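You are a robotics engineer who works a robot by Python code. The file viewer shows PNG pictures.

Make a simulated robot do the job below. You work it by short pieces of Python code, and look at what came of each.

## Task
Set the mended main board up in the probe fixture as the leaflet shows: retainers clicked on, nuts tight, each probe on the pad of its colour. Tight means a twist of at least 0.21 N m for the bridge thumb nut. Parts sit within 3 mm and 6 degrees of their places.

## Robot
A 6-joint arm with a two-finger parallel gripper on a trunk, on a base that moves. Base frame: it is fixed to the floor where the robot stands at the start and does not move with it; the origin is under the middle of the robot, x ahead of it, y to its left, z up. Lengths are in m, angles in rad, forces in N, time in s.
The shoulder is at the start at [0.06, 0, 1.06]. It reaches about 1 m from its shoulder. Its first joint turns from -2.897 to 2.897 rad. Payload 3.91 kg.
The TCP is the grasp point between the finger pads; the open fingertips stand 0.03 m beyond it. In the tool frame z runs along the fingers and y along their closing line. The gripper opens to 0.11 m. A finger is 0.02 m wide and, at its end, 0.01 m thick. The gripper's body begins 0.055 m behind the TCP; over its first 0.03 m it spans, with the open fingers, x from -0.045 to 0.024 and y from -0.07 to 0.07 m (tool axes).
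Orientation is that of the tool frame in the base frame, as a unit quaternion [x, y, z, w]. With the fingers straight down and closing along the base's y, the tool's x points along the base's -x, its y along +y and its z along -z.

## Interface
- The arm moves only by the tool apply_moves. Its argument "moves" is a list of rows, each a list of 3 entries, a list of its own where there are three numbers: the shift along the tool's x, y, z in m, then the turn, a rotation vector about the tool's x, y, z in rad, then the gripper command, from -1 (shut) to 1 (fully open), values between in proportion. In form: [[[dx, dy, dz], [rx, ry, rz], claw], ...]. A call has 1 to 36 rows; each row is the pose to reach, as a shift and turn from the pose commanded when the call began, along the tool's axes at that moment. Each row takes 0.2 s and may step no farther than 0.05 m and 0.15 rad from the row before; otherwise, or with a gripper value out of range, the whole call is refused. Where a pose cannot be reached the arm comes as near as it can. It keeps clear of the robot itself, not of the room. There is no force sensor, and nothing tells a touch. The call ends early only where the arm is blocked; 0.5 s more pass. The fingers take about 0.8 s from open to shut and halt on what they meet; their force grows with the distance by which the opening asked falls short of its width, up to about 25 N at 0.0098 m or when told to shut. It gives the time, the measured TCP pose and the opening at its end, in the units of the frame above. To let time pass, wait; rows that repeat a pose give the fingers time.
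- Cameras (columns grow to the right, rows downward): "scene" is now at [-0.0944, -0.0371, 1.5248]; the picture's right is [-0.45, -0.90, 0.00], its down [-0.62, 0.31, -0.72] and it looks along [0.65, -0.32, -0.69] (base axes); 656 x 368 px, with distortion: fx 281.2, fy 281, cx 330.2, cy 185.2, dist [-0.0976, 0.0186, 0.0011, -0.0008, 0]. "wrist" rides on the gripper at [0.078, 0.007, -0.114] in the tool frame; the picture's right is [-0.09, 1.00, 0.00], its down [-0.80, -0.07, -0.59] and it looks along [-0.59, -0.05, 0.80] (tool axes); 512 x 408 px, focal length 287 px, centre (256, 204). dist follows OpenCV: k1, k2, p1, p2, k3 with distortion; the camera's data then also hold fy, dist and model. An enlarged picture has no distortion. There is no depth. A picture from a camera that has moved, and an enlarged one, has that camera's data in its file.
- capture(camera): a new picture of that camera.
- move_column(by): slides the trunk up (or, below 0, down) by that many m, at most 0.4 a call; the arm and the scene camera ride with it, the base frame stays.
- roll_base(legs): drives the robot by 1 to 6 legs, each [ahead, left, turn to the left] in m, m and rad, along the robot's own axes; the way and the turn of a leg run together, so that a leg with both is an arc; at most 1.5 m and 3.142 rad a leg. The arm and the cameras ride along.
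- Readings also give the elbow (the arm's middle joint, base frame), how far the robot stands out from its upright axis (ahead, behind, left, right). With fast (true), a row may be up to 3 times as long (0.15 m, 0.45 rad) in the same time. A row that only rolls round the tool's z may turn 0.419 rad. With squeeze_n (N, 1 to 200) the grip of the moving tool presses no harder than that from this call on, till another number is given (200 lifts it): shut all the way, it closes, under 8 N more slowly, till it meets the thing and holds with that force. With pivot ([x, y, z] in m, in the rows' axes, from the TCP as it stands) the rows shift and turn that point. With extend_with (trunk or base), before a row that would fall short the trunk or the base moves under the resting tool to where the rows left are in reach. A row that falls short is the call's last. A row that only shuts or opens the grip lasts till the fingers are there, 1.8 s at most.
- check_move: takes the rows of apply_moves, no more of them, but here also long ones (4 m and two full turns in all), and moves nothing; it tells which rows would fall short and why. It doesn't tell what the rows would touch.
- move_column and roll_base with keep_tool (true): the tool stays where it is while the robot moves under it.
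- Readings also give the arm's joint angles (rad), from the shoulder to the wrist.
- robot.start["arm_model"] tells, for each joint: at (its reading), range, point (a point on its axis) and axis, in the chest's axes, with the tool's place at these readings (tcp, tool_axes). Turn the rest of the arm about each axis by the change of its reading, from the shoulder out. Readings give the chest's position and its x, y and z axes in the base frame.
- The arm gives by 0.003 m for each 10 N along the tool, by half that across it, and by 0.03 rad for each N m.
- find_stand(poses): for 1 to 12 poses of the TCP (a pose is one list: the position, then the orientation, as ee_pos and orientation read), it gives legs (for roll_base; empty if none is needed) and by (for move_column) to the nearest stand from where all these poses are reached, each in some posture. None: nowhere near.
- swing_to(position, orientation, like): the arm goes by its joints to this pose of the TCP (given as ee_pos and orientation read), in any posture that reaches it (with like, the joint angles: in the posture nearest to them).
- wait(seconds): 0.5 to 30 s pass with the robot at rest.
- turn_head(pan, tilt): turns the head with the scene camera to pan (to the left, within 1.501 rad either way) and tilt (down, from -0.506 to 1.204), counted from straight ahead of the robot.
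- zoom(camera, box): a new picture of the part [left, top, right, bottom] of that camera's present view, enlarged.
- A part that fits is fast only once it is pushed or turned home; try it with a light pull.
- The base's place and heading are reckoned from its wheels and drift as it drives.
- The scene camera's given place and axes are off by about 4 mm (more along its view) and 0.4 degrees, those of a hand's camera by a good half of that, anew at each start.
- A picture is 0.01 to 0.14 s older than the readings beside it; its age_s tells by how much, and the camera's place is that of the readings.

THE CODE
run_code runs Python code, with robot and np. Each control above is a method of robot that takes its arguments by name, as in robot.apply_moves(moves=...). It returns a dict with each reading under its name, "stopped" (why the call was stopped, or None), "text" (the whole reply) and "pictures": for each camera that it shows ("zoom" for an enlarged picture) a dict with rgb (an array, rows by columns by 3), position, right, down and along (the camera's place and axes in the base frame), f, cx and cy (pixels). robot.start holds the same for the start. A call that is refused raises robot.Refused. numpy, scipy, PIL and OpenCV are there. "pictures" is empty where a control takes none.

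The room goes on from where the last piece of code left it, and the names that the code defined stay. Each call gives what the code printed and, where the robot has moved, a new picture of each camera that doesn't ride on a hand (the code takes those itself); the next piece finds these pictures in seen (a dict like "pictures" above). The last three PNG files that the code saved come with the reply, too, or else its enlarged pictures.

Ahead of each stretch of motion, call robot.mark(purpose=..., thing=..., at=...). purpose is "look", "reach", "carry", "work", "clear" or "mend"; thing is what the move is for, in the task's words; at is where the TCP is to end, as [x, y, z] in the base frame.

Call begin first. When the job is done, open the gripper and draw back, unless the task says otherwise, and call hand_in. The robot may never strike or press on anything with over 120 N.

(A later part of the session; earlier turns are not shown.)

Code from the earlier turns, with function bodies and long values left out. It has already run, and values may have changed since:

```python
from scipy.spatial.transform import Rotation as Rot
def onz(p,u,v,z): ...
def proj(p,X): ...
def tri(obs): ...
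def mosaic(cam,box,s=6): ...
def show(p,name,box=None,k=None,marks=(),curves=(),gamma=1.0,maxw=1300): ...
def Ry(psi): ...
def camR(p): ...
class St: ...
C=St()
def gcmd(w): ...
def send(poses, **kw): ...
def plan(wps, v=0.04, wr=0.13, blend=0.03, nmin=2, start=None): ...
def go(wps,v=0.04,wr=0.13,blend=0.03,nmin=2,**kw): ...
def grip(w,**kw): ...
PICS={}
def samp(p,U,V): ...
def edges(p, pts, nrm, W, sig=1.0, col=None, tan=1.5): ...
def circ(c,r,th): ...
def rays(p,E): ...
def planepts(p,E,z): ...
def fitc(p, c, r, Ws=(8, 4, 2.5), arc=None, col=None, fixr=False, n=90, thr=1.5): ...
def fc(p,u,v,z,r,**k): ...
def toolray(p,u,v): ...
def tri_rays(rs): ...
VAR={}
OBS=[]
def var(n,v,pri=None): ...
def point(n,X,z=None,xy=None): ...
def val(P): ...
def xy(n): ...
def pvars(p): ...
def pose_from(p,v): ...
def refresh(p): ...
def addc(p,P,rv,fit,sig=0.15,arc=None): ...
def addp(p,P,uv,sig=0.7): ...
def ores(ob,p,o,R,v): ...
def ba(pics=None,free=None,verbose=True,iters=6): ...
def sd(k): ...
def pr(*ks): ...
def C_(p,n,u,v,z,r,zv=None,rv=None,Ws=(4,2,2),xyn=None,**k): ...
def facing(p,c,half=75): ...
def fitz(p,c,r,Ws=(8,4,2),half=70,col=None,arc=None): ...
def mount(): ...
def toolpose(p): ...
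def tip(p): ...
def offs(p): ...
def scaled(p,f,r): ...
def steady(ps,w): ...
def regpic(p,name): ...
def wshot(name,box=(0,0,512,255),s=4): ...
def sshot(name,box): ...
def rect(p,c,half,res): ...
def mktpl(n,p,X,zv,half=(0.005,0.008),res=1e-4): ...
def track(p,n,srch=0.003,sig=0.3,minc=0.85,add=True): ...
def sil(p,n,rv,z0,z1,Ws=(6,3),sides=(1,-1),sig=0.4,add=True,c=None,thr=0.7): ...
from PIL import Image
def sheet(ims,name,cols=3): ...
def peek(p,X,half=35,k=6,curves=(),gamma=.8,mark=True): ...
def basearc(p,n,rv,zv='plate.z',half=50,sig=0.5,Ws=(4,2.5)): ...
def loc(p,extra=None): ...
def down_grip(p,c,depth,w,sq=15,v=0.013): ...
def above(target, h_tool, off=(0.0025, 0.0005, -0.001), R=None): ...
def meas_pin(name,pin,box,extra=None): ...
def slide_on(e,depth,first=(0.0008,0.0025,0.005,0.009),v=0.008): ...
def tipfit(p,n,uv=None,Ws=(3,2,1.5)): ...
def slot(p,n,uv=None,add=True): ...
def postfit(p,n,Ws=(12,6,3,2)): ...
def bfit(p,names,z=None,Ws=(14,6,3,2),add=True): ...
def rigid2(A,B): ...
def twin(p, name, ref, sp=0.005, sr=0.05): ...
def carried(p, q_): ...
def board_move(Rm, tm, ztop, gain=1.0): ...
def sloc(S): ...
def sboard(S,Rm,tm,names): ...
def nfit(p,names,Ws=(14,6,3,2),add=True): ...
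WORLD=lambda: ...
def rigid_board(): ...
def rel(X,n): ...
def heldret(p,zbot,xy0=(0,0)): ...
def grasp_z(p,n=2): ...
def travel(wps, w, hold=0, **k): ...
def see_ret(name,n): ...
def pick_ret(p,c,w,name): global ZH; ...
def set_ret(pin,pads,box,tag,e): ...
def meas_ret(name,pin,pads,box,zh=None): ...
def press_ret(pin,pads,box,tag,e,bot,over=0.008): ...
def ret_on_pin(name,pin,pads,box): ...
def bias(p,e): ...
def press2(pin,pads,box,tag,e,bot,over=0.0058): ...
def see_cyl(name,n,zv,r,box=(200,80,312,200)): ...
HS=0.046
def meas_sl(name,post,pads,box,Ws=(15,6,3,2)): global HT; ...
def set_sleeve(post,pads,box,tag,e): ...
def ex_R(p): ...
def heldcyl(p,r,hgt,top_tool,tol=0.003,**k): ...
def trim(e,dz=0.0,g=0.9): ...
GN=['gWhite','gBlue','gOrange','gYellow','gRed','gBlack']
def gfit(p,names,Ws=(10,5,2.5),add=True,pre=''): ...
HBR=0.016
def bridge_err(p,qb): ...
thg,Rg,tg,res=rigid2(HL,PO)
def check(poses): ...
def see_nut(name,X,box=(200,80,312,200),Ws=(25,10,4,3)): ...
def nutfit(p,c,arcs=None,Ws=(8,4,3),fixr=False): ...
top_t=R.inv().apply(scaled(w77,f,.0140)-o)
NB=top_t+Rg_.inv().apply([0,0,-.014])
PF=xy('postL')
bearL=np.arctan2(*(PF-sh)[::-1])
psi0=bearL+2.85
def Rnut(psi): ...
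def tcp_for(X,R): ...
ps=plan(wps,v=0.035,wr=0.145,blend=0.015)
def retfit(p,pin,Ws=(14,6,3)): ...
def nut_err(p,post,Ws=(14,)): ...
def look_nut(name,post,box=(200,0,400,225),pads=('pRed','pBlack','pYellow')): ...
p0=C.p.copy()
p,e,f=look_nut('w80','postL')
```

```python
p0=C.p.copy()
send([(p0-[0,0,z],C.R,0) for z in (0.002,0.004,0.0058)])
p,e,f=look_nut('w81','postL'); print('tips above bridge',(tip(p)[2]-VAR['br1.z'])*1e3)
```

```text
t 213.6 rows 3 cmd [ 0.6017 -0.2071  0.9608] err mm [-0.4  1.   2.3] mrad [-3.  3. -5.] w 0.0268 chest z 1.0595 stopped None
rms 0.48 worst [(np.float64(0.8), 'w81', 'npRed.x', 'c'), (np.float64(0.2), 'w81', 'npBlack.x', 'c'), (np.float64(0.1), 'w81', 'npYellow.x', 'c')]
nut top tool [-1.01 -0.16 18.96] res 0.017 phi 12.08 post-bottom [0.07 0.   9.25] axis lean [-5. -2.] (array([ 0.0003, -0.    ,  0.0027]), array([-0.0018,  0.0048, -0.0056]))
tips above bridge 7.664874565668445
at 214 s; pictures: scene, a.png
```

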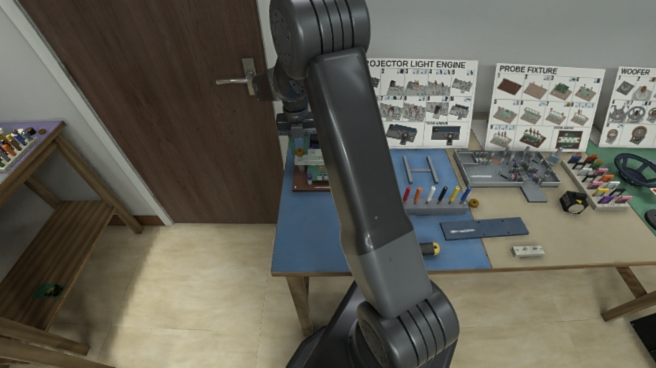

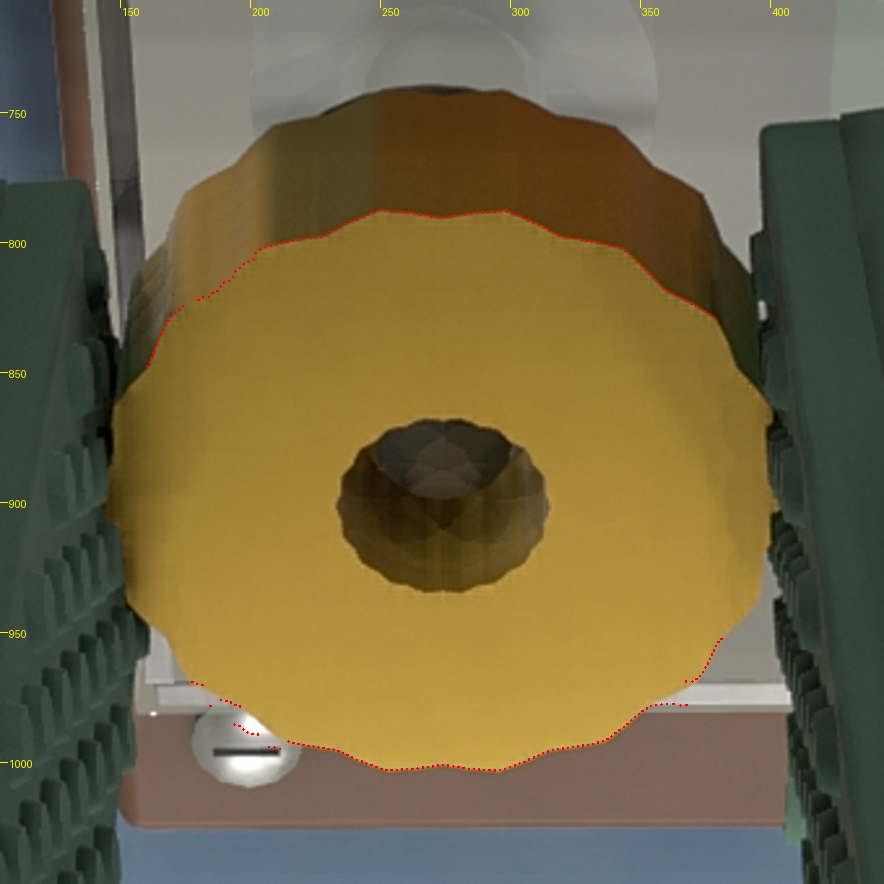

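```python
def stroke(ang,dz,step=0.3,piv=None,first_dz=0.0,**kw):
    piv=NB if piv is None else piv
    X0=C.p+C.R.apply(piv); R0_=C.R; n=int(np.ceil(abs(ang)/step))+1
    sp=np.array([min(1,.5+.5*i,.5+.5*(n-1-i)) for i in range(n)]); fr=np.cumsum(sp)/sp.sum()
    ps=[]
    for i,t in enumerate(fr):
        R_=Rot.from_euler('z',ang*t)*R0_; ps.append((X0+[0,0,first_dz*min(1,(i+1)/2)+dz*t]-R_.apply(piv),R_,C.w))
    return send(ps,**kw)
h0=(tip(p)[2]-VAR['br1.z'])
stroke(-5.55,-0.001,first_dz=0.0018,fast=True,squeeze_n=12); print(C.last['joint angles'])
p=wshot('w82',box=(0,0,512,240),s=4); show(p,'b.png',marks=[proj(p,[*xy('np'+n[1:]),VAR['board.z']]) for n in GN])
print(nfit(p,['pRed','pBlack','pYellow'],Ws=(20,8,3,2)))
if any(o['pic']=='w82' for o in OBS): loc(p)
print('tips above bridge',(tip(p)[2]-VAR['br1.z'])*1e3,'was',h0*1e3); e,f=nut_err(p,'postL')
```

```text
t 218.0 rows 20 cmd [ 0.6012 -0.2059  0.9616] err mm [0.6 0.7 1.1] mrad [-5. -1. -2.] w 0.0271 chest z 1.0602 stopped None
[-1.051, 0.819, 0.0, 1.272, -0.016, 1.093, 2.829]
{'pRed': (nan, 216011.29), 'pBlack': (0.75, 8.02), 'pYellow': (0.13, 7.56)}
rms 0.32 worst [(np.float64(0.3), 'w82', 'npYellow.x', 'c')]
tips above bridge 6.197931330791162 was 7.664874565668445
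nut top tool [-0.79 -0.15 18.64] res 0.018 phi 14.26 post-bottom [-0.13  0.08 10.4 ] axis lean [-1. -4.] (array([ 0.0003, -0.0002,  0.0005]), array([-0.0036,  0.0013, -0.0017]))
at 218 s; pictures: scene, b.png
```

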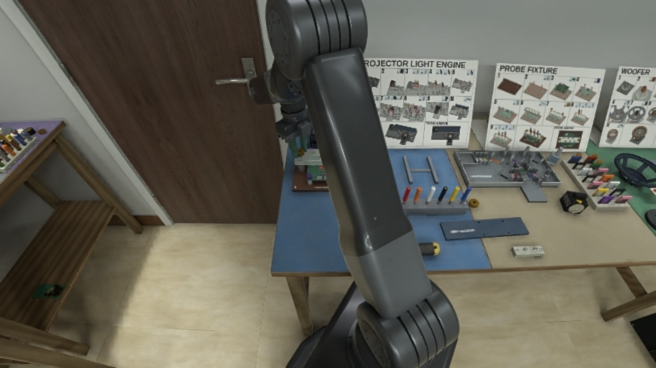

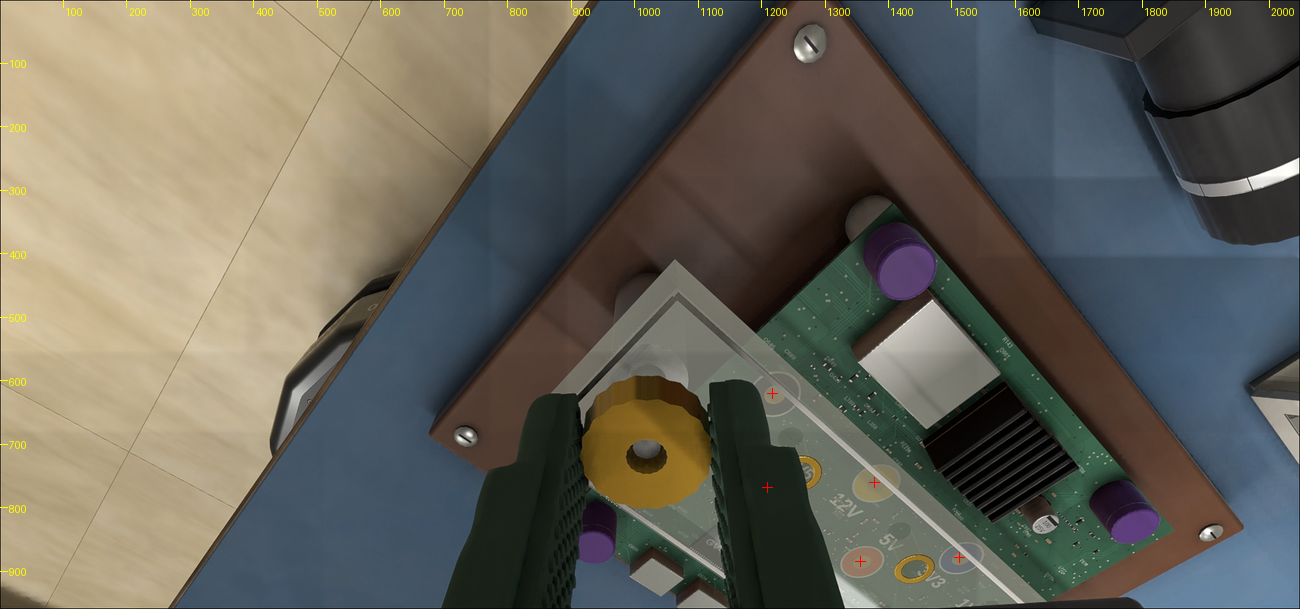

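```python
def locate_fix(p,pads=('pRed','pBlack','pYellow','pOrange','pBlue','pWhite')):
    a=[slot(p,n) for n in ('scFL','scBL','scFR','scBR')]
    if any(o['pic']==p['name'] for o in OBS): ba(pics=[p['name']],free=lambda k:k.startswith(p['name']+'#'),verbose=False,iters=3)
    b=nfit(p,pads,Ws=(5,3,2) if any(o['pic']==p['name'] for o in OBS) else (20,8,3,2))
    loc(p); return [x[0] for x in a if x and x[2]>.6],[k for k,v in b.items() if v[0]<.4]
def nut_state(p,post,ztop):
    X=np.r_[xy(post),ztop]; f=nutfit(p,X,arcs=[(-55,55),(125,235)],Ws=(12,)); top=scaled(p,f,.0140)
    o,R=toolpose(p); vx=-R.apply([1,0,0]); vx[2]=0; k=((X-p['position'])@vx)/(p['position'][2]-X[2]); zl=ztop+(f['c']-X)@vx/k
    yaw=np.arctan2(*(-R.apply([1,0,0]))[1::-1])
    print('nut top above post top mm: by size',round((top[2]-VAR['postTop.z'])*1e3,2),'by place',round((zl-VAR['postTop.z'])*1e3,2),'phi',round(f['phi'],2),'phi in hand',round((f['phi']-np.degrees(yaw))%20,2),'res',round(f['res'],3),'tips above bridge',round((tip(p)[2]-VAR['br1.z'])*1e3,2),[np.round(x*1e3,1) for x in offs(p)])
    peek(p,X,150,3,[f['E']],mark=False).save('a.png'); return (zl*2+top[2])/3,f
OBS[:]=[o for o in OBS if o['pic']!='w82']; print(locate_fix(p)); zt_,f=nut_state(p,'postL',0.9435)
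def cycle(post,ztop,psi_a,ang,feed,sq,off=(0.0003,0.0002,-0.0008),wopen=0.04,step=0.38,close_only=False):
    X=np.r_[xy(post),ztop-0.0105+0.03]-off; ps=[(C.p,C.R,wopen)]
    psi_now=CUR['psi']; dpsi=psi_a-psi_now; n=int(np.ceil(abs(dpsi)/step))+1
    ease=lambda n:(lambda sp:np.cumsum(sp)/sp.sum())(np.array([min(1,.5+.5*i,.5+.5*(n-1-i)) for i in range(n)]))
    tilt=(C.R*Ry(psi_now).inv()).as_rotvec()
    for t in ease(n): ps.append((C.p+(X-C.p)*t,Rot.from_rotvec(tilt*(1-t))*Ry(psi_now+dpsi*t),wopen))
    ps.append((X,Ry(psi_a),0.0)); CUR['psi']=psi_a
    if not close_only:
        n=int(np.ceil(abs(ang)/step))+1
        for t in ease(n): ps.append((X+[0,0,feed*t],Ry(psi_a+ang*t),0.0))
        CUR['psi']=psi_a+ang
    assert len(ps)<=36
    return send(ps,fast=True,squeeze_n=sq)
CUR={'psi':psi0-5.55}
psiA=bearL+2.8
cycle('postL',zt_,psiA,-5.6,-0.0012,12); print(C.last['joint angles'])
NBOX=(150,0,512,240)
p=wshot('w83',box=NBOX,s=4); print(locate_fix(p)); zt_,f=nut_state(p,'postL',zt_-0.0012)
```

```text
rms 0.44 worst [(np.float64(0.7), 'w82', 'scBL.x', 'p'), (np.float64(0.7), 'w82', 'npOrange.x', 'c'), (np.float64(0.4), 'w82', 'npBlue.x', 'c'), (np.float64(0.4), 'w82', 'scBR.x', 'p'), (np.float64(0.3), 'w82', 'npYellow.x', 'c')]
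(['scFL', 'scBL', 'scBR'], ['pBlack', 'pYellow', 'pOrange', 'pBlue'])
nut top above post top mm: by size 3.72 by place 3.71 phi 14.38 phi in hand 4.82 res 0.018 tips above bridge 6.31 [array([ 0.1, -0.1,  0.6]), array([-3.5,  1.7,  0.4])]
t 226.6 rows 34 cmd [ 0.5999 -0.2073  0.9627] err mm [ 1.2  0.2 -1.4] mrad [ 2.  1. -2.] w 0.0265 chest z 1.0602 stopped None
[-1.044, 0.799, 0.0, 1.309, 0.003, 1.03, 2.915]
rms 0.43 worst [(np.float64(0.7), 'w83', 'scBL.x', 'p'), (np.float64(0.7), 'w83', 'npOrange.x', 'c'), (np.float64(0.3), 'w83', 'npBlue.x', 'c'), (np.float64(0.3), 'w83', 'npYellow.x', 'c'), (np.float64(0.2), 'w83', 'scFL.x', 'p')]
(['scFL', 'scBL', 'scBR'], ['pRed', 'pBlack', 'pYellow', 'pOrange', 'pBlue'])
nut top above post top mm: by size 2.69 by place 2.58 phi 18.64 phi in hand 15.01 res 0.021 tips above bridge 5.83 [array([ 0.1, -0.2, -1. ]), array([ 3. ,  2.6, -1.3])]
at 227 s; pictures: scene, a.png
```

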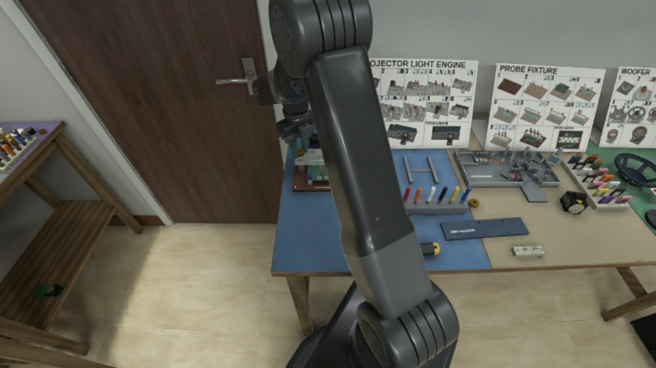

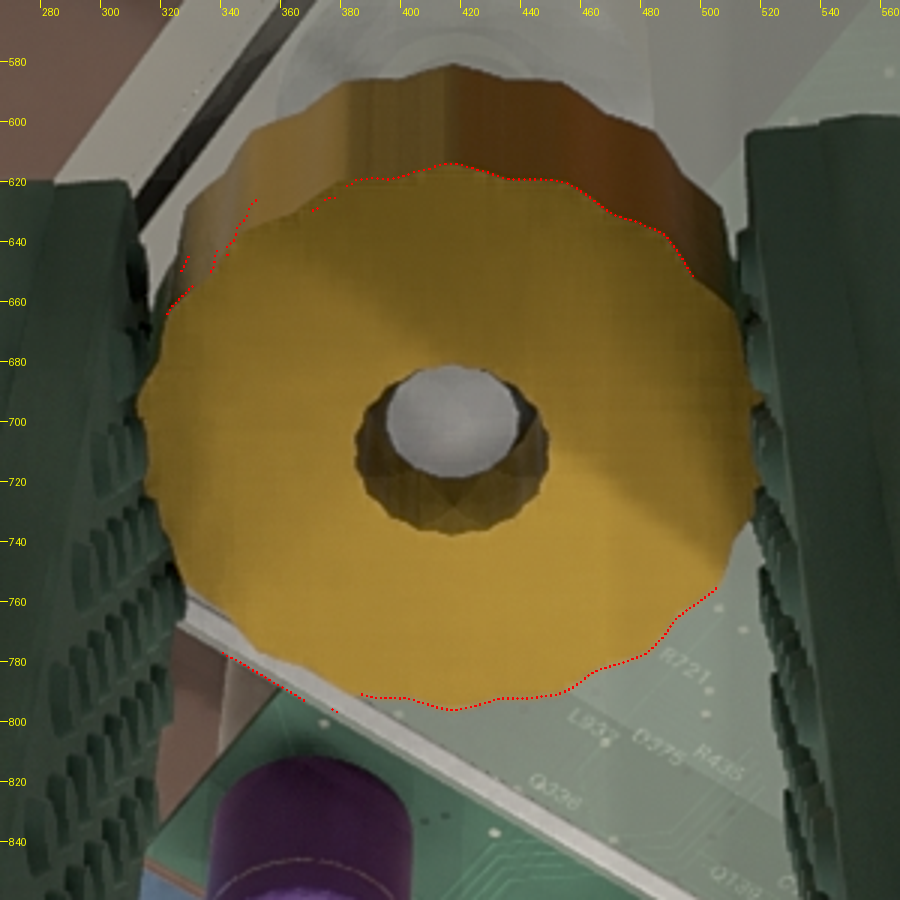

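```python
for i in (84,85):
    z_before=zt_
    cycle('postL',zt_,psiA,-5.6,-0.0011,12)
    p=wshot('w%d'%i,box=NBOX,s=4); locate_fix(p); zt_,f=nut_state(p,'postL',zt_-0.0011)
    print('advance mm',round((z_before-zt_)*1e3,2))
    if z_before-zt_<0.0008: break
S=sshot('s16',[285,135,325,175]); show(S,'b.png',[150,60,400,260],gamma=.8)
```

```text
t 235.2 rows 34 cmd [ 0.5999 -0.2073  0.9617] err mm [ 1.4  1.1 -1.3] mrad [-1.  2. -3.] w 0.0271 chest z 1.0601 stopped None
rms 0.43 worst [(np.float64(0.8), 'w84', 'npOrange.x', 'c'), (np.float64(0.6), 'w84', 'scBL.x', 'p'), (np.float64(0.4), 'w84', 'npRed.x', 'c'), (np.float64(0.3), 'w84', 'scFL.x', 'p'), (np.float64(0.3), 'w84', 'npYellow.x', 'c')]
nut top above post top mm: by size 1.41 by place 1.54 phi 17.35 phi in hand 13.75 res 0.021 tips above bridge 4.41 [array([ 0. , -0.2, -1.4]), array([-1.1,  6. , -1.7])]
advance mm 1.12
t 243.6 rows 34 cmd [ 0.5999 -0.2073  0.9606] err mm [ 1.2  1.  -0.7] mrad [ 0.  0. -0.] w 0.0273 chest z 1.0602 stopped None
rms 0.56 worst [(np.float64(1.1), 'w85', 'scBL.x', 'p'), (np.float64(0.6), 'w85', 'npOrange.x', 'c'), (np.float64(0.4), 'w85', 'scFL.x', 'p'), (np.float64(0.4), 'w85', 'npBlue.x', 'c'), (np.float64(0.3), 'w85', 'npYellow.x', 'c')]
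nut top above post top mm: by size 0.69 by place 0.54 phi 19.21 phi in hand 15.35 res 0.017 tips above bridge 4.24 [array([ 0.1, -0.2, -0.5]), array([1.1, 4.2, 2.9])]
advance mm 0.91
at 244 s; pictures: scene, a.png, b.png
```

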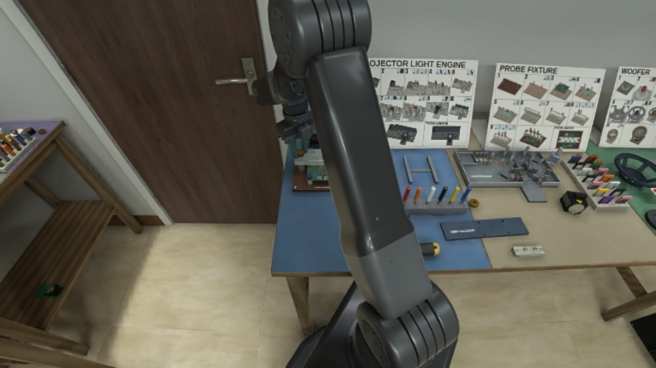

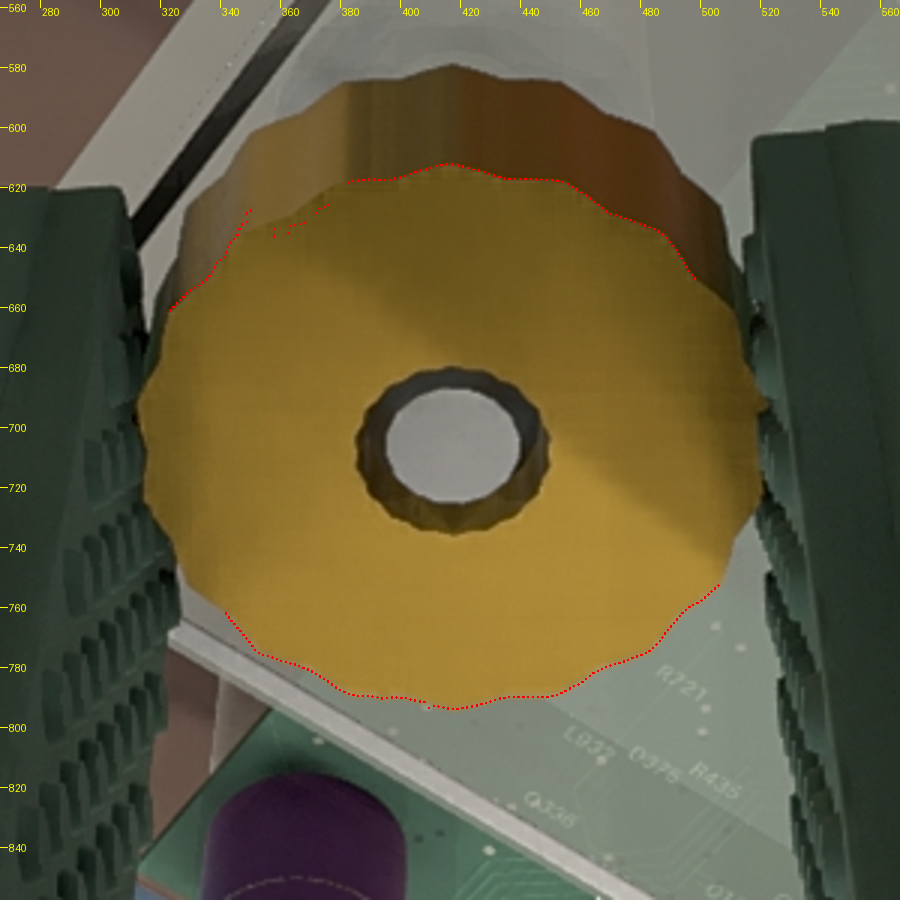

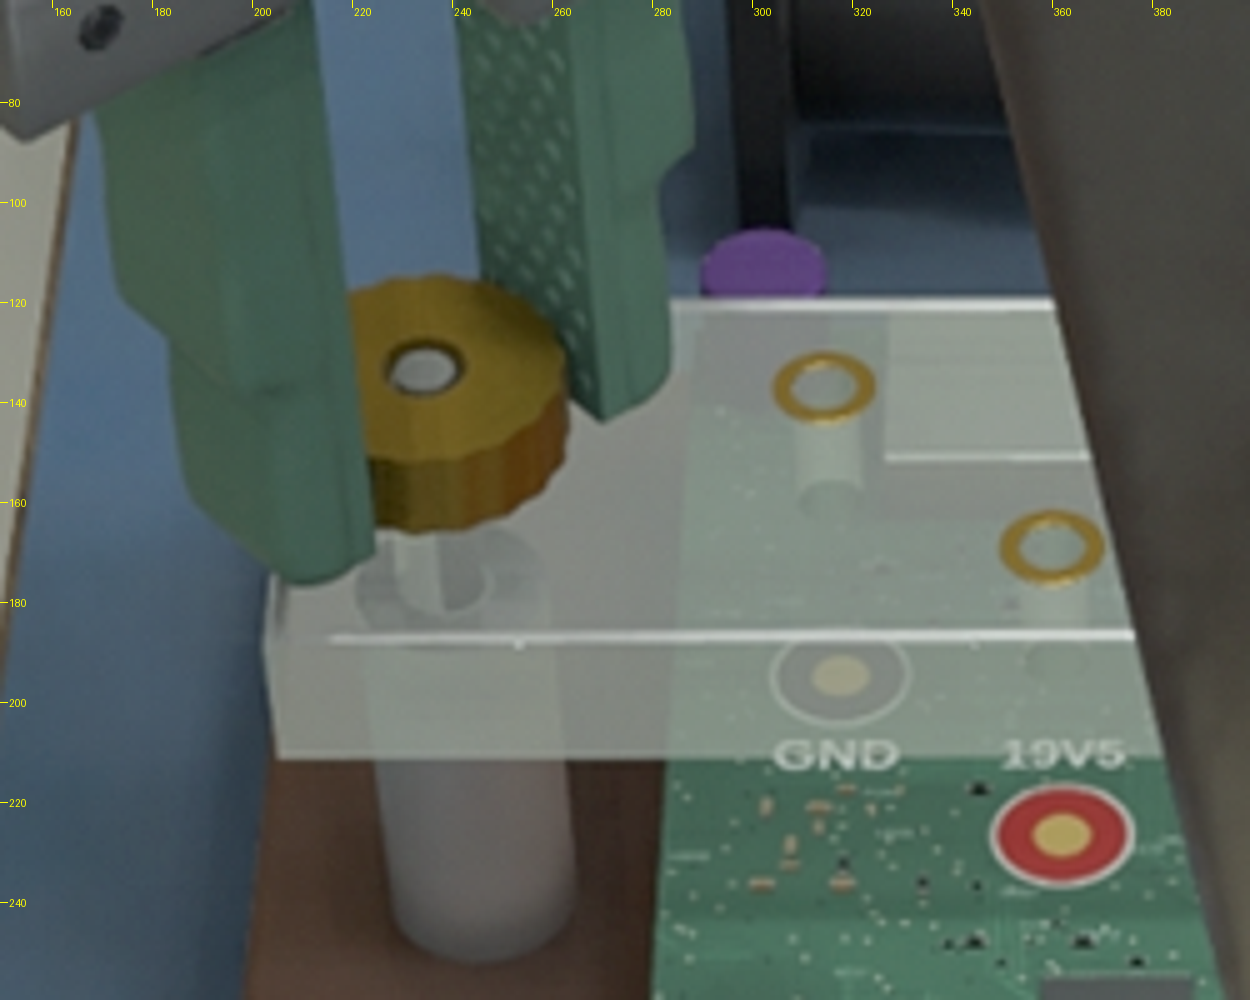

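```python
import inspect
robot.mark(purpose='work',thing='left bridge thumb nut',at=[float(x) for x in C.p])
cycle('postL',zt_,psiA,0,0,200,close_only=True)
p=wshot('w86',box=NBOX,s=5); z_a,f_a=nut_state(p,'postL',zt_)
stroke(-1.2,-0.00024,step=0.2); CUR['psi']-=1.2
p=wshot('w87',box=NBOX,s=5); z_b,f_b=nut_state(p,'postL',zt_)
print(C.last['joint angles'])
```

```text
t 247.9 rows 18 cmd [ 0.5999 -0.2073  0.9608] err mm [ 0.1 -0.3 -0.6] mrad [-2.  2.  3.] w 0.0262 chest z 1.0602 stopped None
nut top above post top mm: by size -0.16 by place -0.23 phi 18.96 phi in hand 14.3 res 0.02 tips above bridge 3.35 [array([ 0.6, -0.3, -1.5]), array([-1.8,  1.8,  1.9])]
t 249.7 rows 7 cmd [ 0.5996 -0.2076  0.9605] err mm [ 0.4  1.9 -0.1] mrad [ 1.  2. -1.] w 0.0266 chest z 1.0602 stopped None
nut top above post top mm: by size -1.92 by place 0.59 phi 10.02 phi in hand 14.34 res 0.027 tips above bridge 4.14 [array([ 1.2,  0.8, -0.5]), array([ 1.2,  1.4, -2.2])]
[-1.044, 0.803, 0.0, 1.311, 0.002, 1.028, -1.484]
at 250 s; pictures: scene, a.png
```

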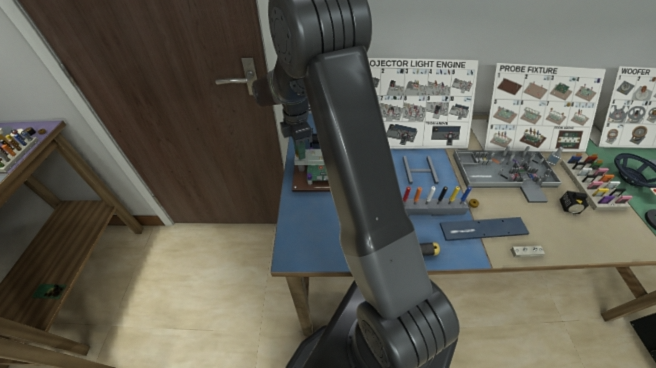

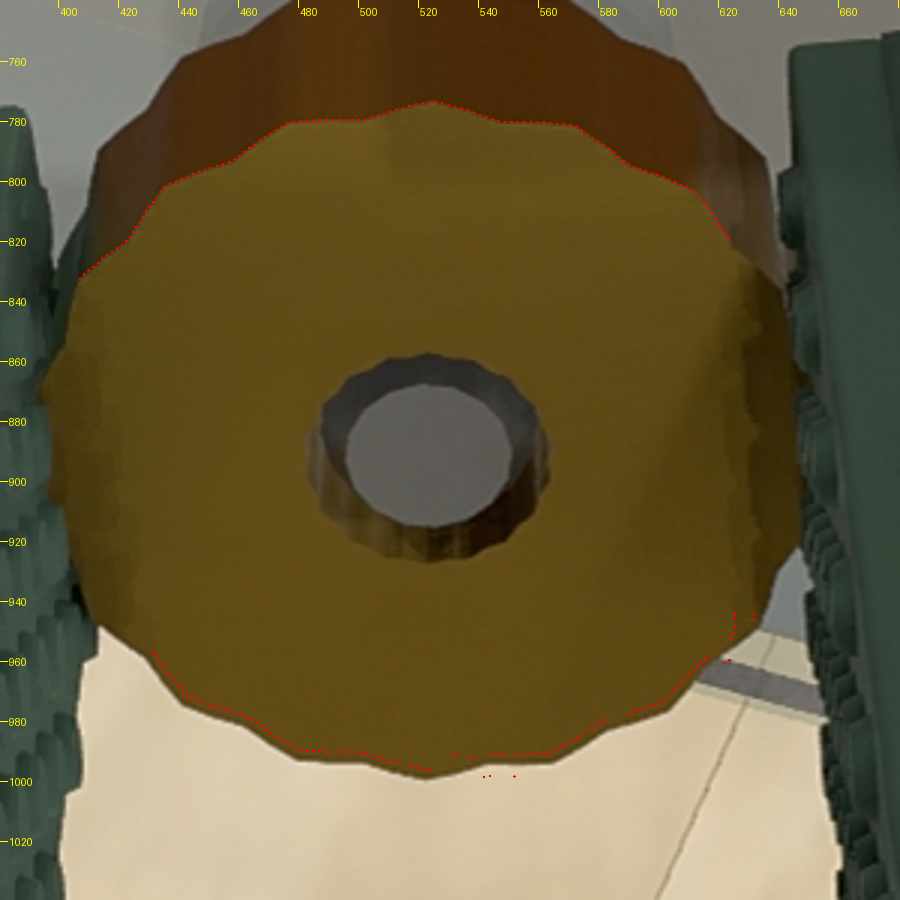

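```python
stroke(-1.3,-0.00026,step=0.2); CUR['psi']-=1.3
p=wshot('w88',box=NBOX,s=5); z_b,f_b=nut_state(p,'postL',zt_)
print(C.last['joint angles'])
```

```text
t 251.6 rows 8 cmd [ 0.5993 -0.2074  0.9603] err mm [ 1.1  0.3 -1. ] mrad [ 0.  0. -2.] w 0.0266 chest z 1.0602 stopped None
nut top above post top mm: by size -1.49 by place -0.11 phi 15.33 phi in hand 14.34 res 0.035 tips above bridge 3.84 [array([-0. ,  1. , -0.5]), array([ 2.5, -1.9, -5.5])]
[-1.044, 0.801, 0.0, 1.314, 0.002, 1.023, -0.182]
at 252 s; pictures: scene, a.png
```

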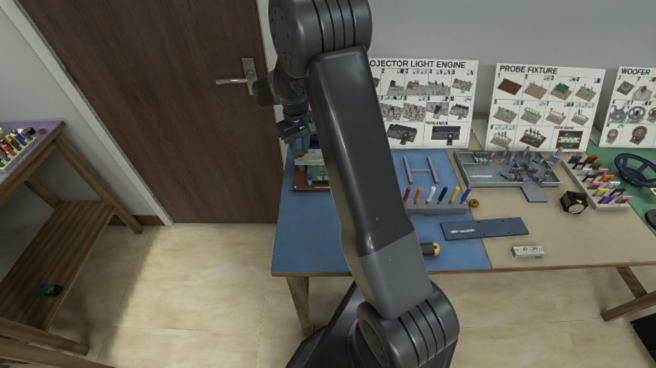

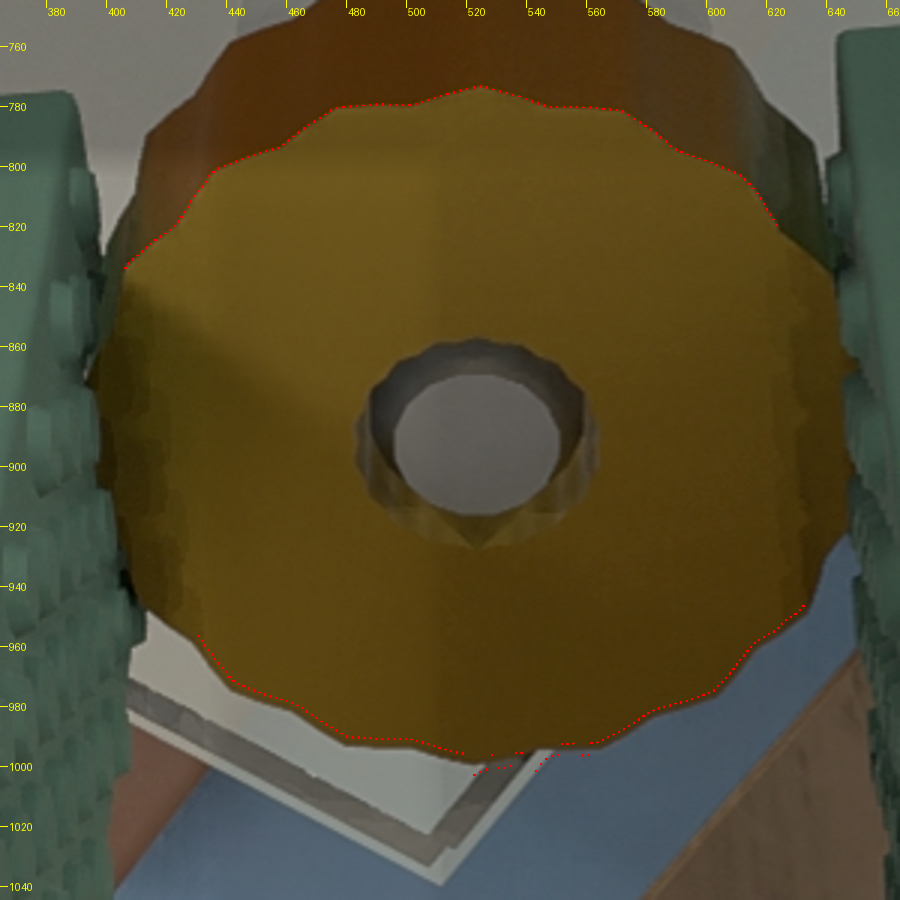

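```python
stroke(-1.3,-0.00026,step=0.2); CUR['psi']-=1.3
p=wshot('w89',box=NBOX,s=5); z_b,f_b=nut_state(p,'postL',zt_)
print(C.last['joint angles'])
```

```text
t 253.6 rows 8 cmd [ 0.5993 -0.2071  0.96  ] err mm [ 2.1  0.9 -0. ] mrad [-3.  5.  3.] w 0.0266 chest z 1.0601 stopped None
nut top above post top mm: by size -1.8 by place -1.93 phi 13.64 phi in hand 6.51 res 0.034 tips above bridge 3.4 [array([-0. , -0.2, -0.7]), array([-5. ,  4.1,  5.3])]
[-1.044, 0.805, 0.0, 1.307, 0.0, 1.035, 1.112]
at 254 s; pictures: scene, a.png
```

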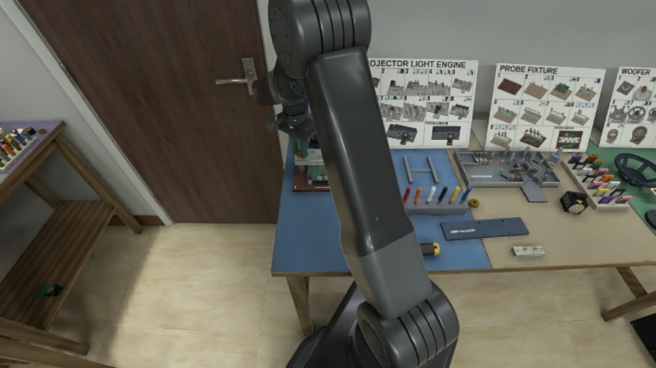

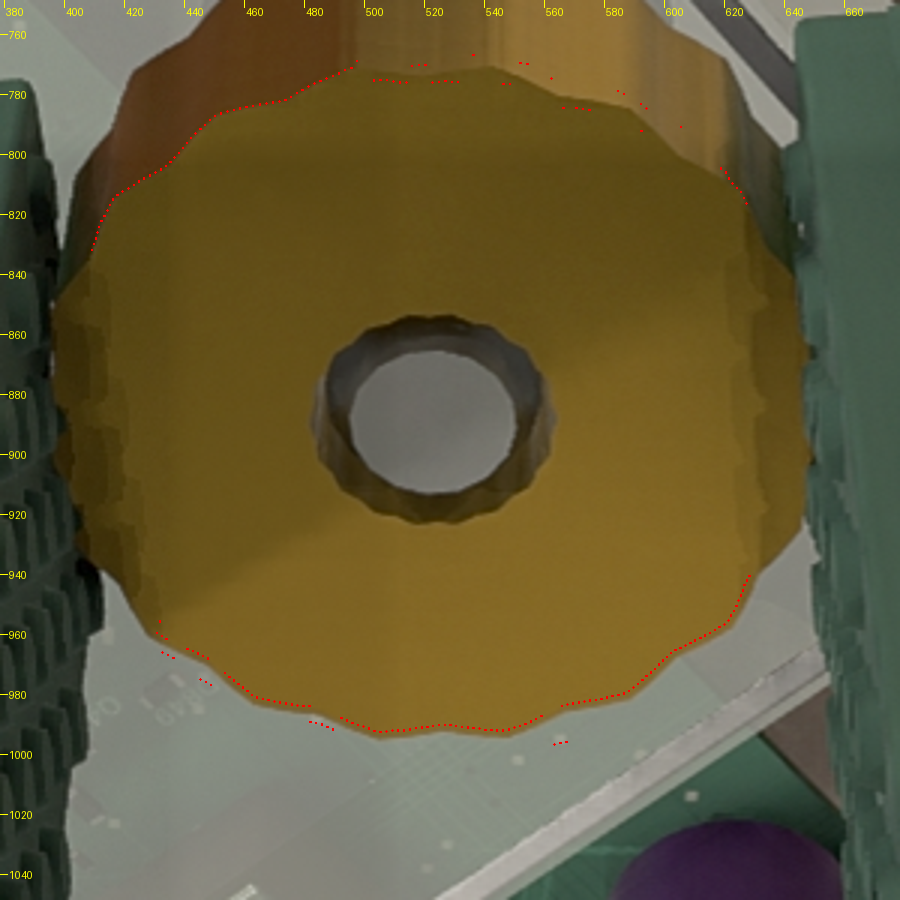

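```python
stroke(-0.2,0.0,step=0.07); CUR['psi']-=0.2
p=wshot('w90',box=NBOX,s=5); z_b,f_b=nut_state(p,'postL',zt_)
print(C.last['joint angles'],C.last['orientation'])
for L in C.log[-6:]:
    r=L[3]; yaw=np.arctan2(*(-L[1].apply([1,0,0]))[1::-1]); q=r['joint angles']
    print(np.round(yaw,4),q[0],q[4],q[6],'yaw-(q1-q7)',np.round(((yaw-(q[0]-q[6]))+np.pi)%(2*np.pi)-np.pi,4))
```

```text
t 254.7 rows 4 cmd [ 0.5994 -0.207   0.96  ] err mm [1.9 0.9 0.1] mrad [-1.  3.  8.] w 0.0271 chest z 1.0602 stopped None
nut top above post top mm: by size -1.05 by place -0.42 phi 13.25 phi in hand 17.53 res 0.034 tips above bridge 4.23 [array([1. , 0.4, 0.1]), array([-1.6,  3.3,  6.1])]
[-1.045, 0.805, 0.0, 1.307, 0.002, 1.033, 1.309] [0.376, 0.927, -0.001, -0.001]
-2.3789 -1.045 0.0 2.916 yaw-(q1-q7) 1.5821
-3.0621 -1.044 0.0 -2.686 yaw-(q1-q7) 1.5791
2.0211 -1.044 0.002 -1.484 yaw-(q1-q7) 1.5811
0.7211 -1.044 0.002 -0.182 yaw-(q1-q7) 1.5831
-0.5789 -1.044 0.0 1.112 yaw-(q1-q7) 1.5771
-0.7789 -1.045 0.002 1.309 yaw-(q1-q7) 1.5751
at 255 s; pictures: scene, a.png
```

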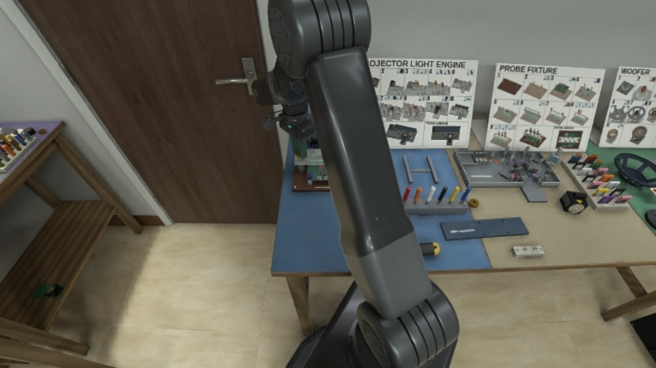

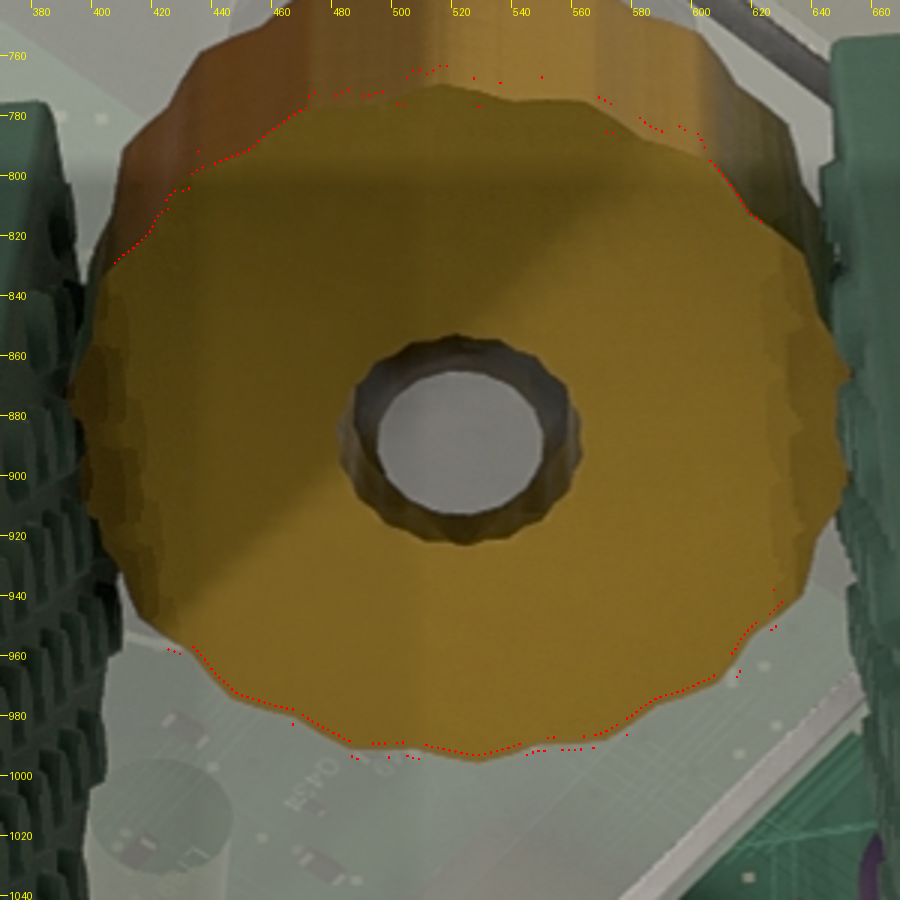

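```python
pa=robot.capture(camera='wrist')['pictures']['wrist']; pA=PICS['w90'] if 'PICS' in globals() and 'w90' in PICS else p
robot.mark(purpose='clear',thing='left bridge thumb nut',at=[float(x) for x in C.p])
grip(0.05)
p=wshot('w91',box=NBOX,s=5); z_b,f_b=nut_state(p,'postL',zt_); print(C.last['joint angles'])
import cv2
def relrot(pa,pb):
    g=lambda p:cv2.GaussianBlur(cv2.cvtColor(np.asarray(p['rgb'],np.uint8),cv2.COLOR_RGB2GRAY),(0,0),1.5)
    A,B=g(pa),g(pb); pts=cv2.goodFeaturesToTrack(A,400,0.01,20)
    q,st,er=cv2.calcOpticalFlowPyrLK(A,B,pts,None,winSize=(41,41),maxLevel=4)
    return pts[st[:,0]==1,0],q[st[:,0]==1,0]
a_,b_=relrot(pA,p)
from PIL import ImageDraw
im=Image.fromarray(np.asarray(p['rgb'],np.uint8)); d=ImageDraw.Draw(im)
for u,v in zip(a_,b_): d.line([*u,*(u+(v-u)*5)],fill=(255,0,0),width=2); d.ellipse([u[0]-2,u[1]-2,u[0]+2,u[1]+2],fill=(255,255,0))
im.resize((im.width*2//3,im.height*2//3)).save('b.png'); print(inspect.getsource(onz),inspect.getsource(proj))
```

```text
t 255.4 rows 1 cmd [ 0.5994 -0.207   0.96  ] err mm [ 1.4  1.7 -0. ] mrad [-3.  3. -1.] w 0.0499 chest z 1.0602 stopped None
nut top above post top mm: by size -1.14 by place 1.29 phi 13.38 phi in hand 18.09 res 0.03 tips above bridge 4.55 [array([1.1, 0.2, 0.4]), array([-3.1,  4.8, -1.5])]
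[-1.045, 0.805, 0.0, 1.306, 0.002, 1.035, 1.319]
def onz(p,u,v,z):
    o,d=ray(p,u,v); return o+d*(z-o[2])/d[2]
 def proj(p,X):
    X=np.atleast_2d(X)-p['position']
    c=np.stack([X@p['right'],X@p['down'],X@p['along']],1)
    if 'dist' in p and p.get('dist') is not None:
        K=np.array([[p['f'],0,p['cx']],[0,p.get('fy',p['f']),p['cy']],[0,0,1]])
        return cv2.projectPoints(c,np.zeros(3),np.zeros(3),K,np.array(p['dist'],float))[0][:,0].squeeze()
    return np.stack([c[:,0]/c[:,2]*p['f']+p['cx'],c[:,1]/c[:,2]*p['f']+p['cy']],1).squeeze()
at 255 s; pictures: scene, a.png, b.png
```

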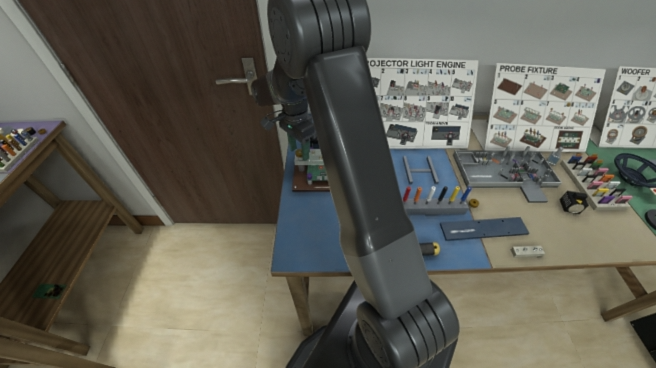

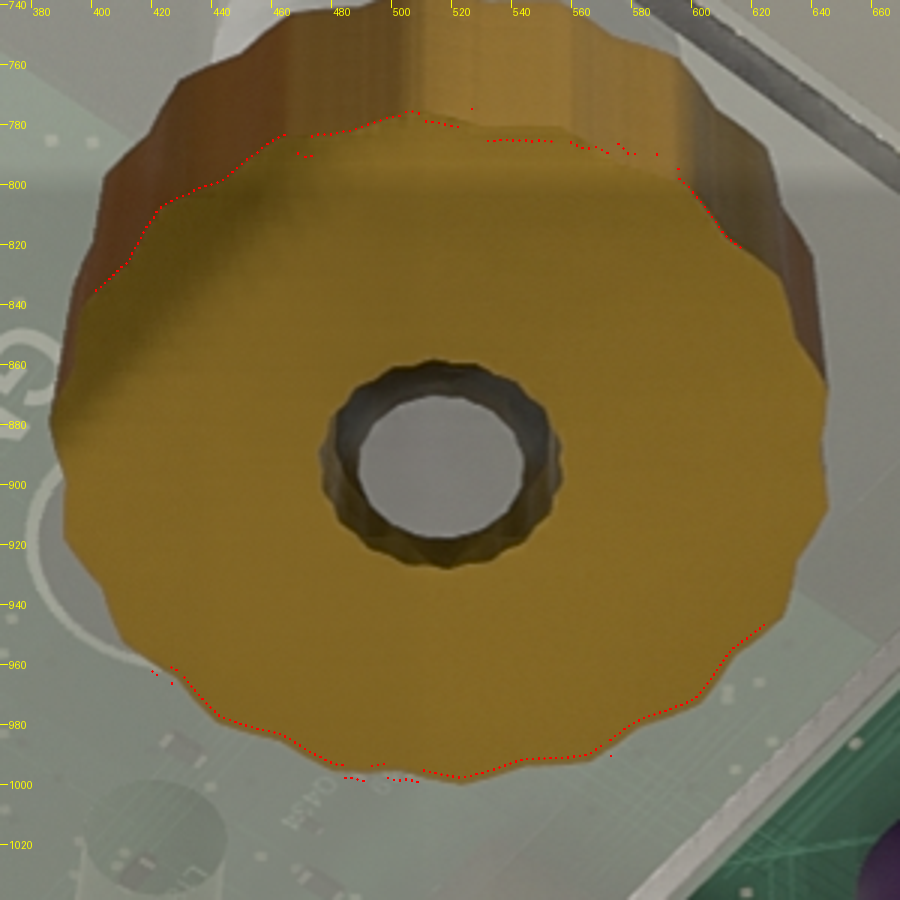

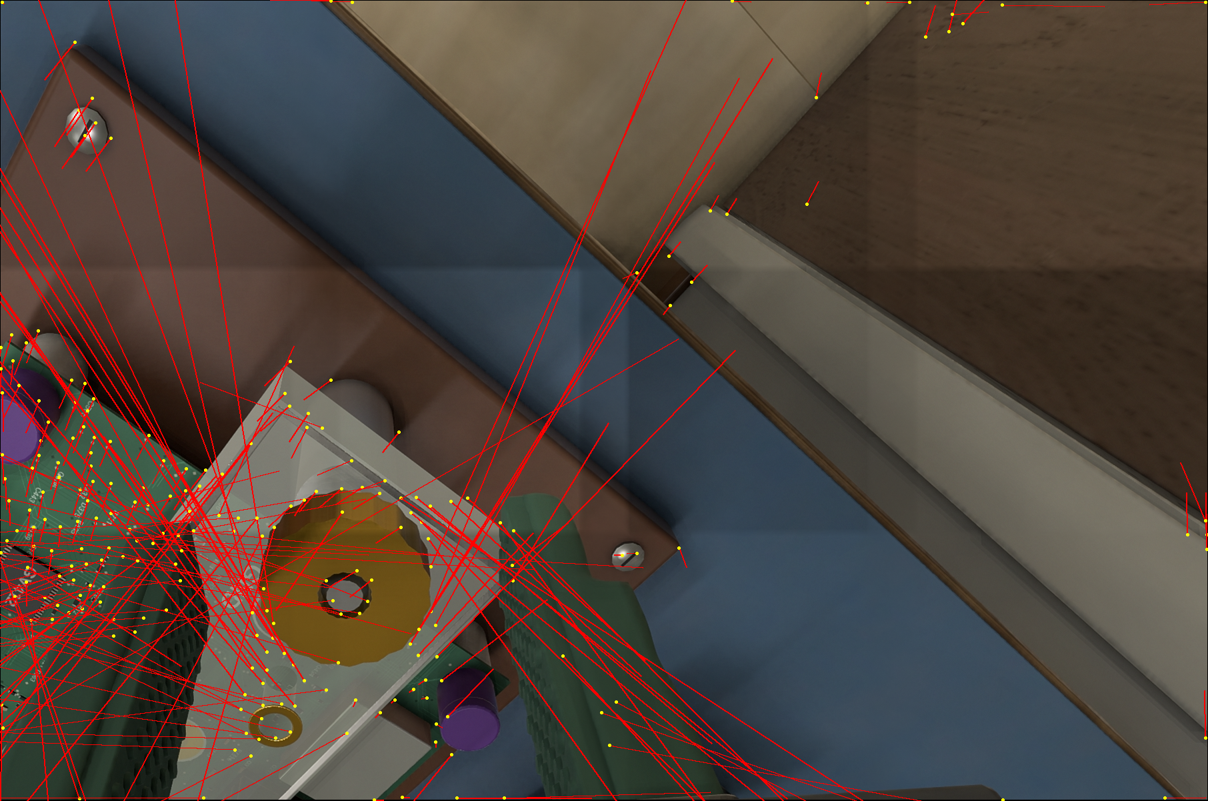

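```python
N2=np.array([0.4862,-0.7385,0.8639]); Rn=Ry(-1.38)
tgt=N2+[0,0,0.03+0.028]
robot.mark(purpose='reach',thing='second bridge thumb nut',at=[float(x) for x in N2+[0,0,0.0195]])
wps=[(C.p+[0,0,0.065],C.R),(np.r_[tgt[:2],1.025],Rn),(tgt,Rn)]
ps=plan([(a_,b_,0.05) for a_,b_ in wps]); print(len(ps)); print(check(steady(ps,0.05)) if len(ps)<=36 else 'long')
print(np.round([x[0] for x in ps],3))
```

```text
19
Traceback (most recent call last):
  File "code114", line 5, in <module>
    ps=plan([(a_,b_,0.05) for a_,b_ in wps]); print(len(ps)); print(check(steady(ps,0.05)) if len(ps)<=36 else 'long')
                                                                    ~~~~~^^^^^^^^^^^^^^^^^
  File "code97", line 8, in check
    rows=[[[float(x) for x in C.R.inv().apply(p_-C.p)],[float(x) for x in (C.R.inv()*R_).as_rotvec()],0.0] for p_,R_ in poses]
                                                                                                               ^^^^^
ValueError: too many values to unpack (expected 2)
at 255 s; pictures: none, as the robot has not moved
```

```python
print(check([(a_,b_) for a_,b_,_ in ps]))
print(np.round([x[0] for x in ps],3))
send(steady(ps,0.05))
p,c=see_nut('w92',N2)
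pw=robot.capture(camera='wrist')['pictures']['wrist']; Image.fromarray(np.asarray(pw['rgb'],np.uint8)).resize((1024,816)).save('a.png')
```

```text
every row is in reach
[[ 0.599 -0.207  0.982]
 [ 0.598 -0.213  1.016]
 [ 0.592 -0.244  1.025]
 [ 0.583 -0.283  1.025]
 [ 0.575 -0.323  1.025]
 [ 0.566 -0.362  1.025]
 [ 0.558 -0.402  1.025]
 [ 0.55  -0.441  1.025]
 [ 0.541 -0.481  1.025]
 [ 0.533 -0.52   1.025]
 [ 0.524 -0.559  1.025]
 [ 0.516 -0.599  1.025]
 [ 0.508 -0.638  1.025]
 [ 0.499 -0.678  1.025]
 [ 0.491 -0.717  1.024]
 [ 0.486 -0.737  1.005]
 [ 0.486 -0.738  0.966]
 [ 0.486 -0.738  0.936]
 [ 0.486 -0.738  0.922]]
t 260.4 rows 19 cmd [ 0.4862 -0.7385  0.9219] err mm [ 4.1 -0.5  1.4] mrad [1. 2. 3.] w 0.0499 chest z 1.0591 stopped None
nut [ 0.4868 -0.7404  0.8643] 1.12 0.36 bore 4.34 from tip [ -3.5393   1.8594 -29.6667] (array([ 0.0042, -0.0038,  0.0021]), array([-0.0001,  0.0001,  0.0024]))
at 260 s; pictures: scene, b.png, a.png
```

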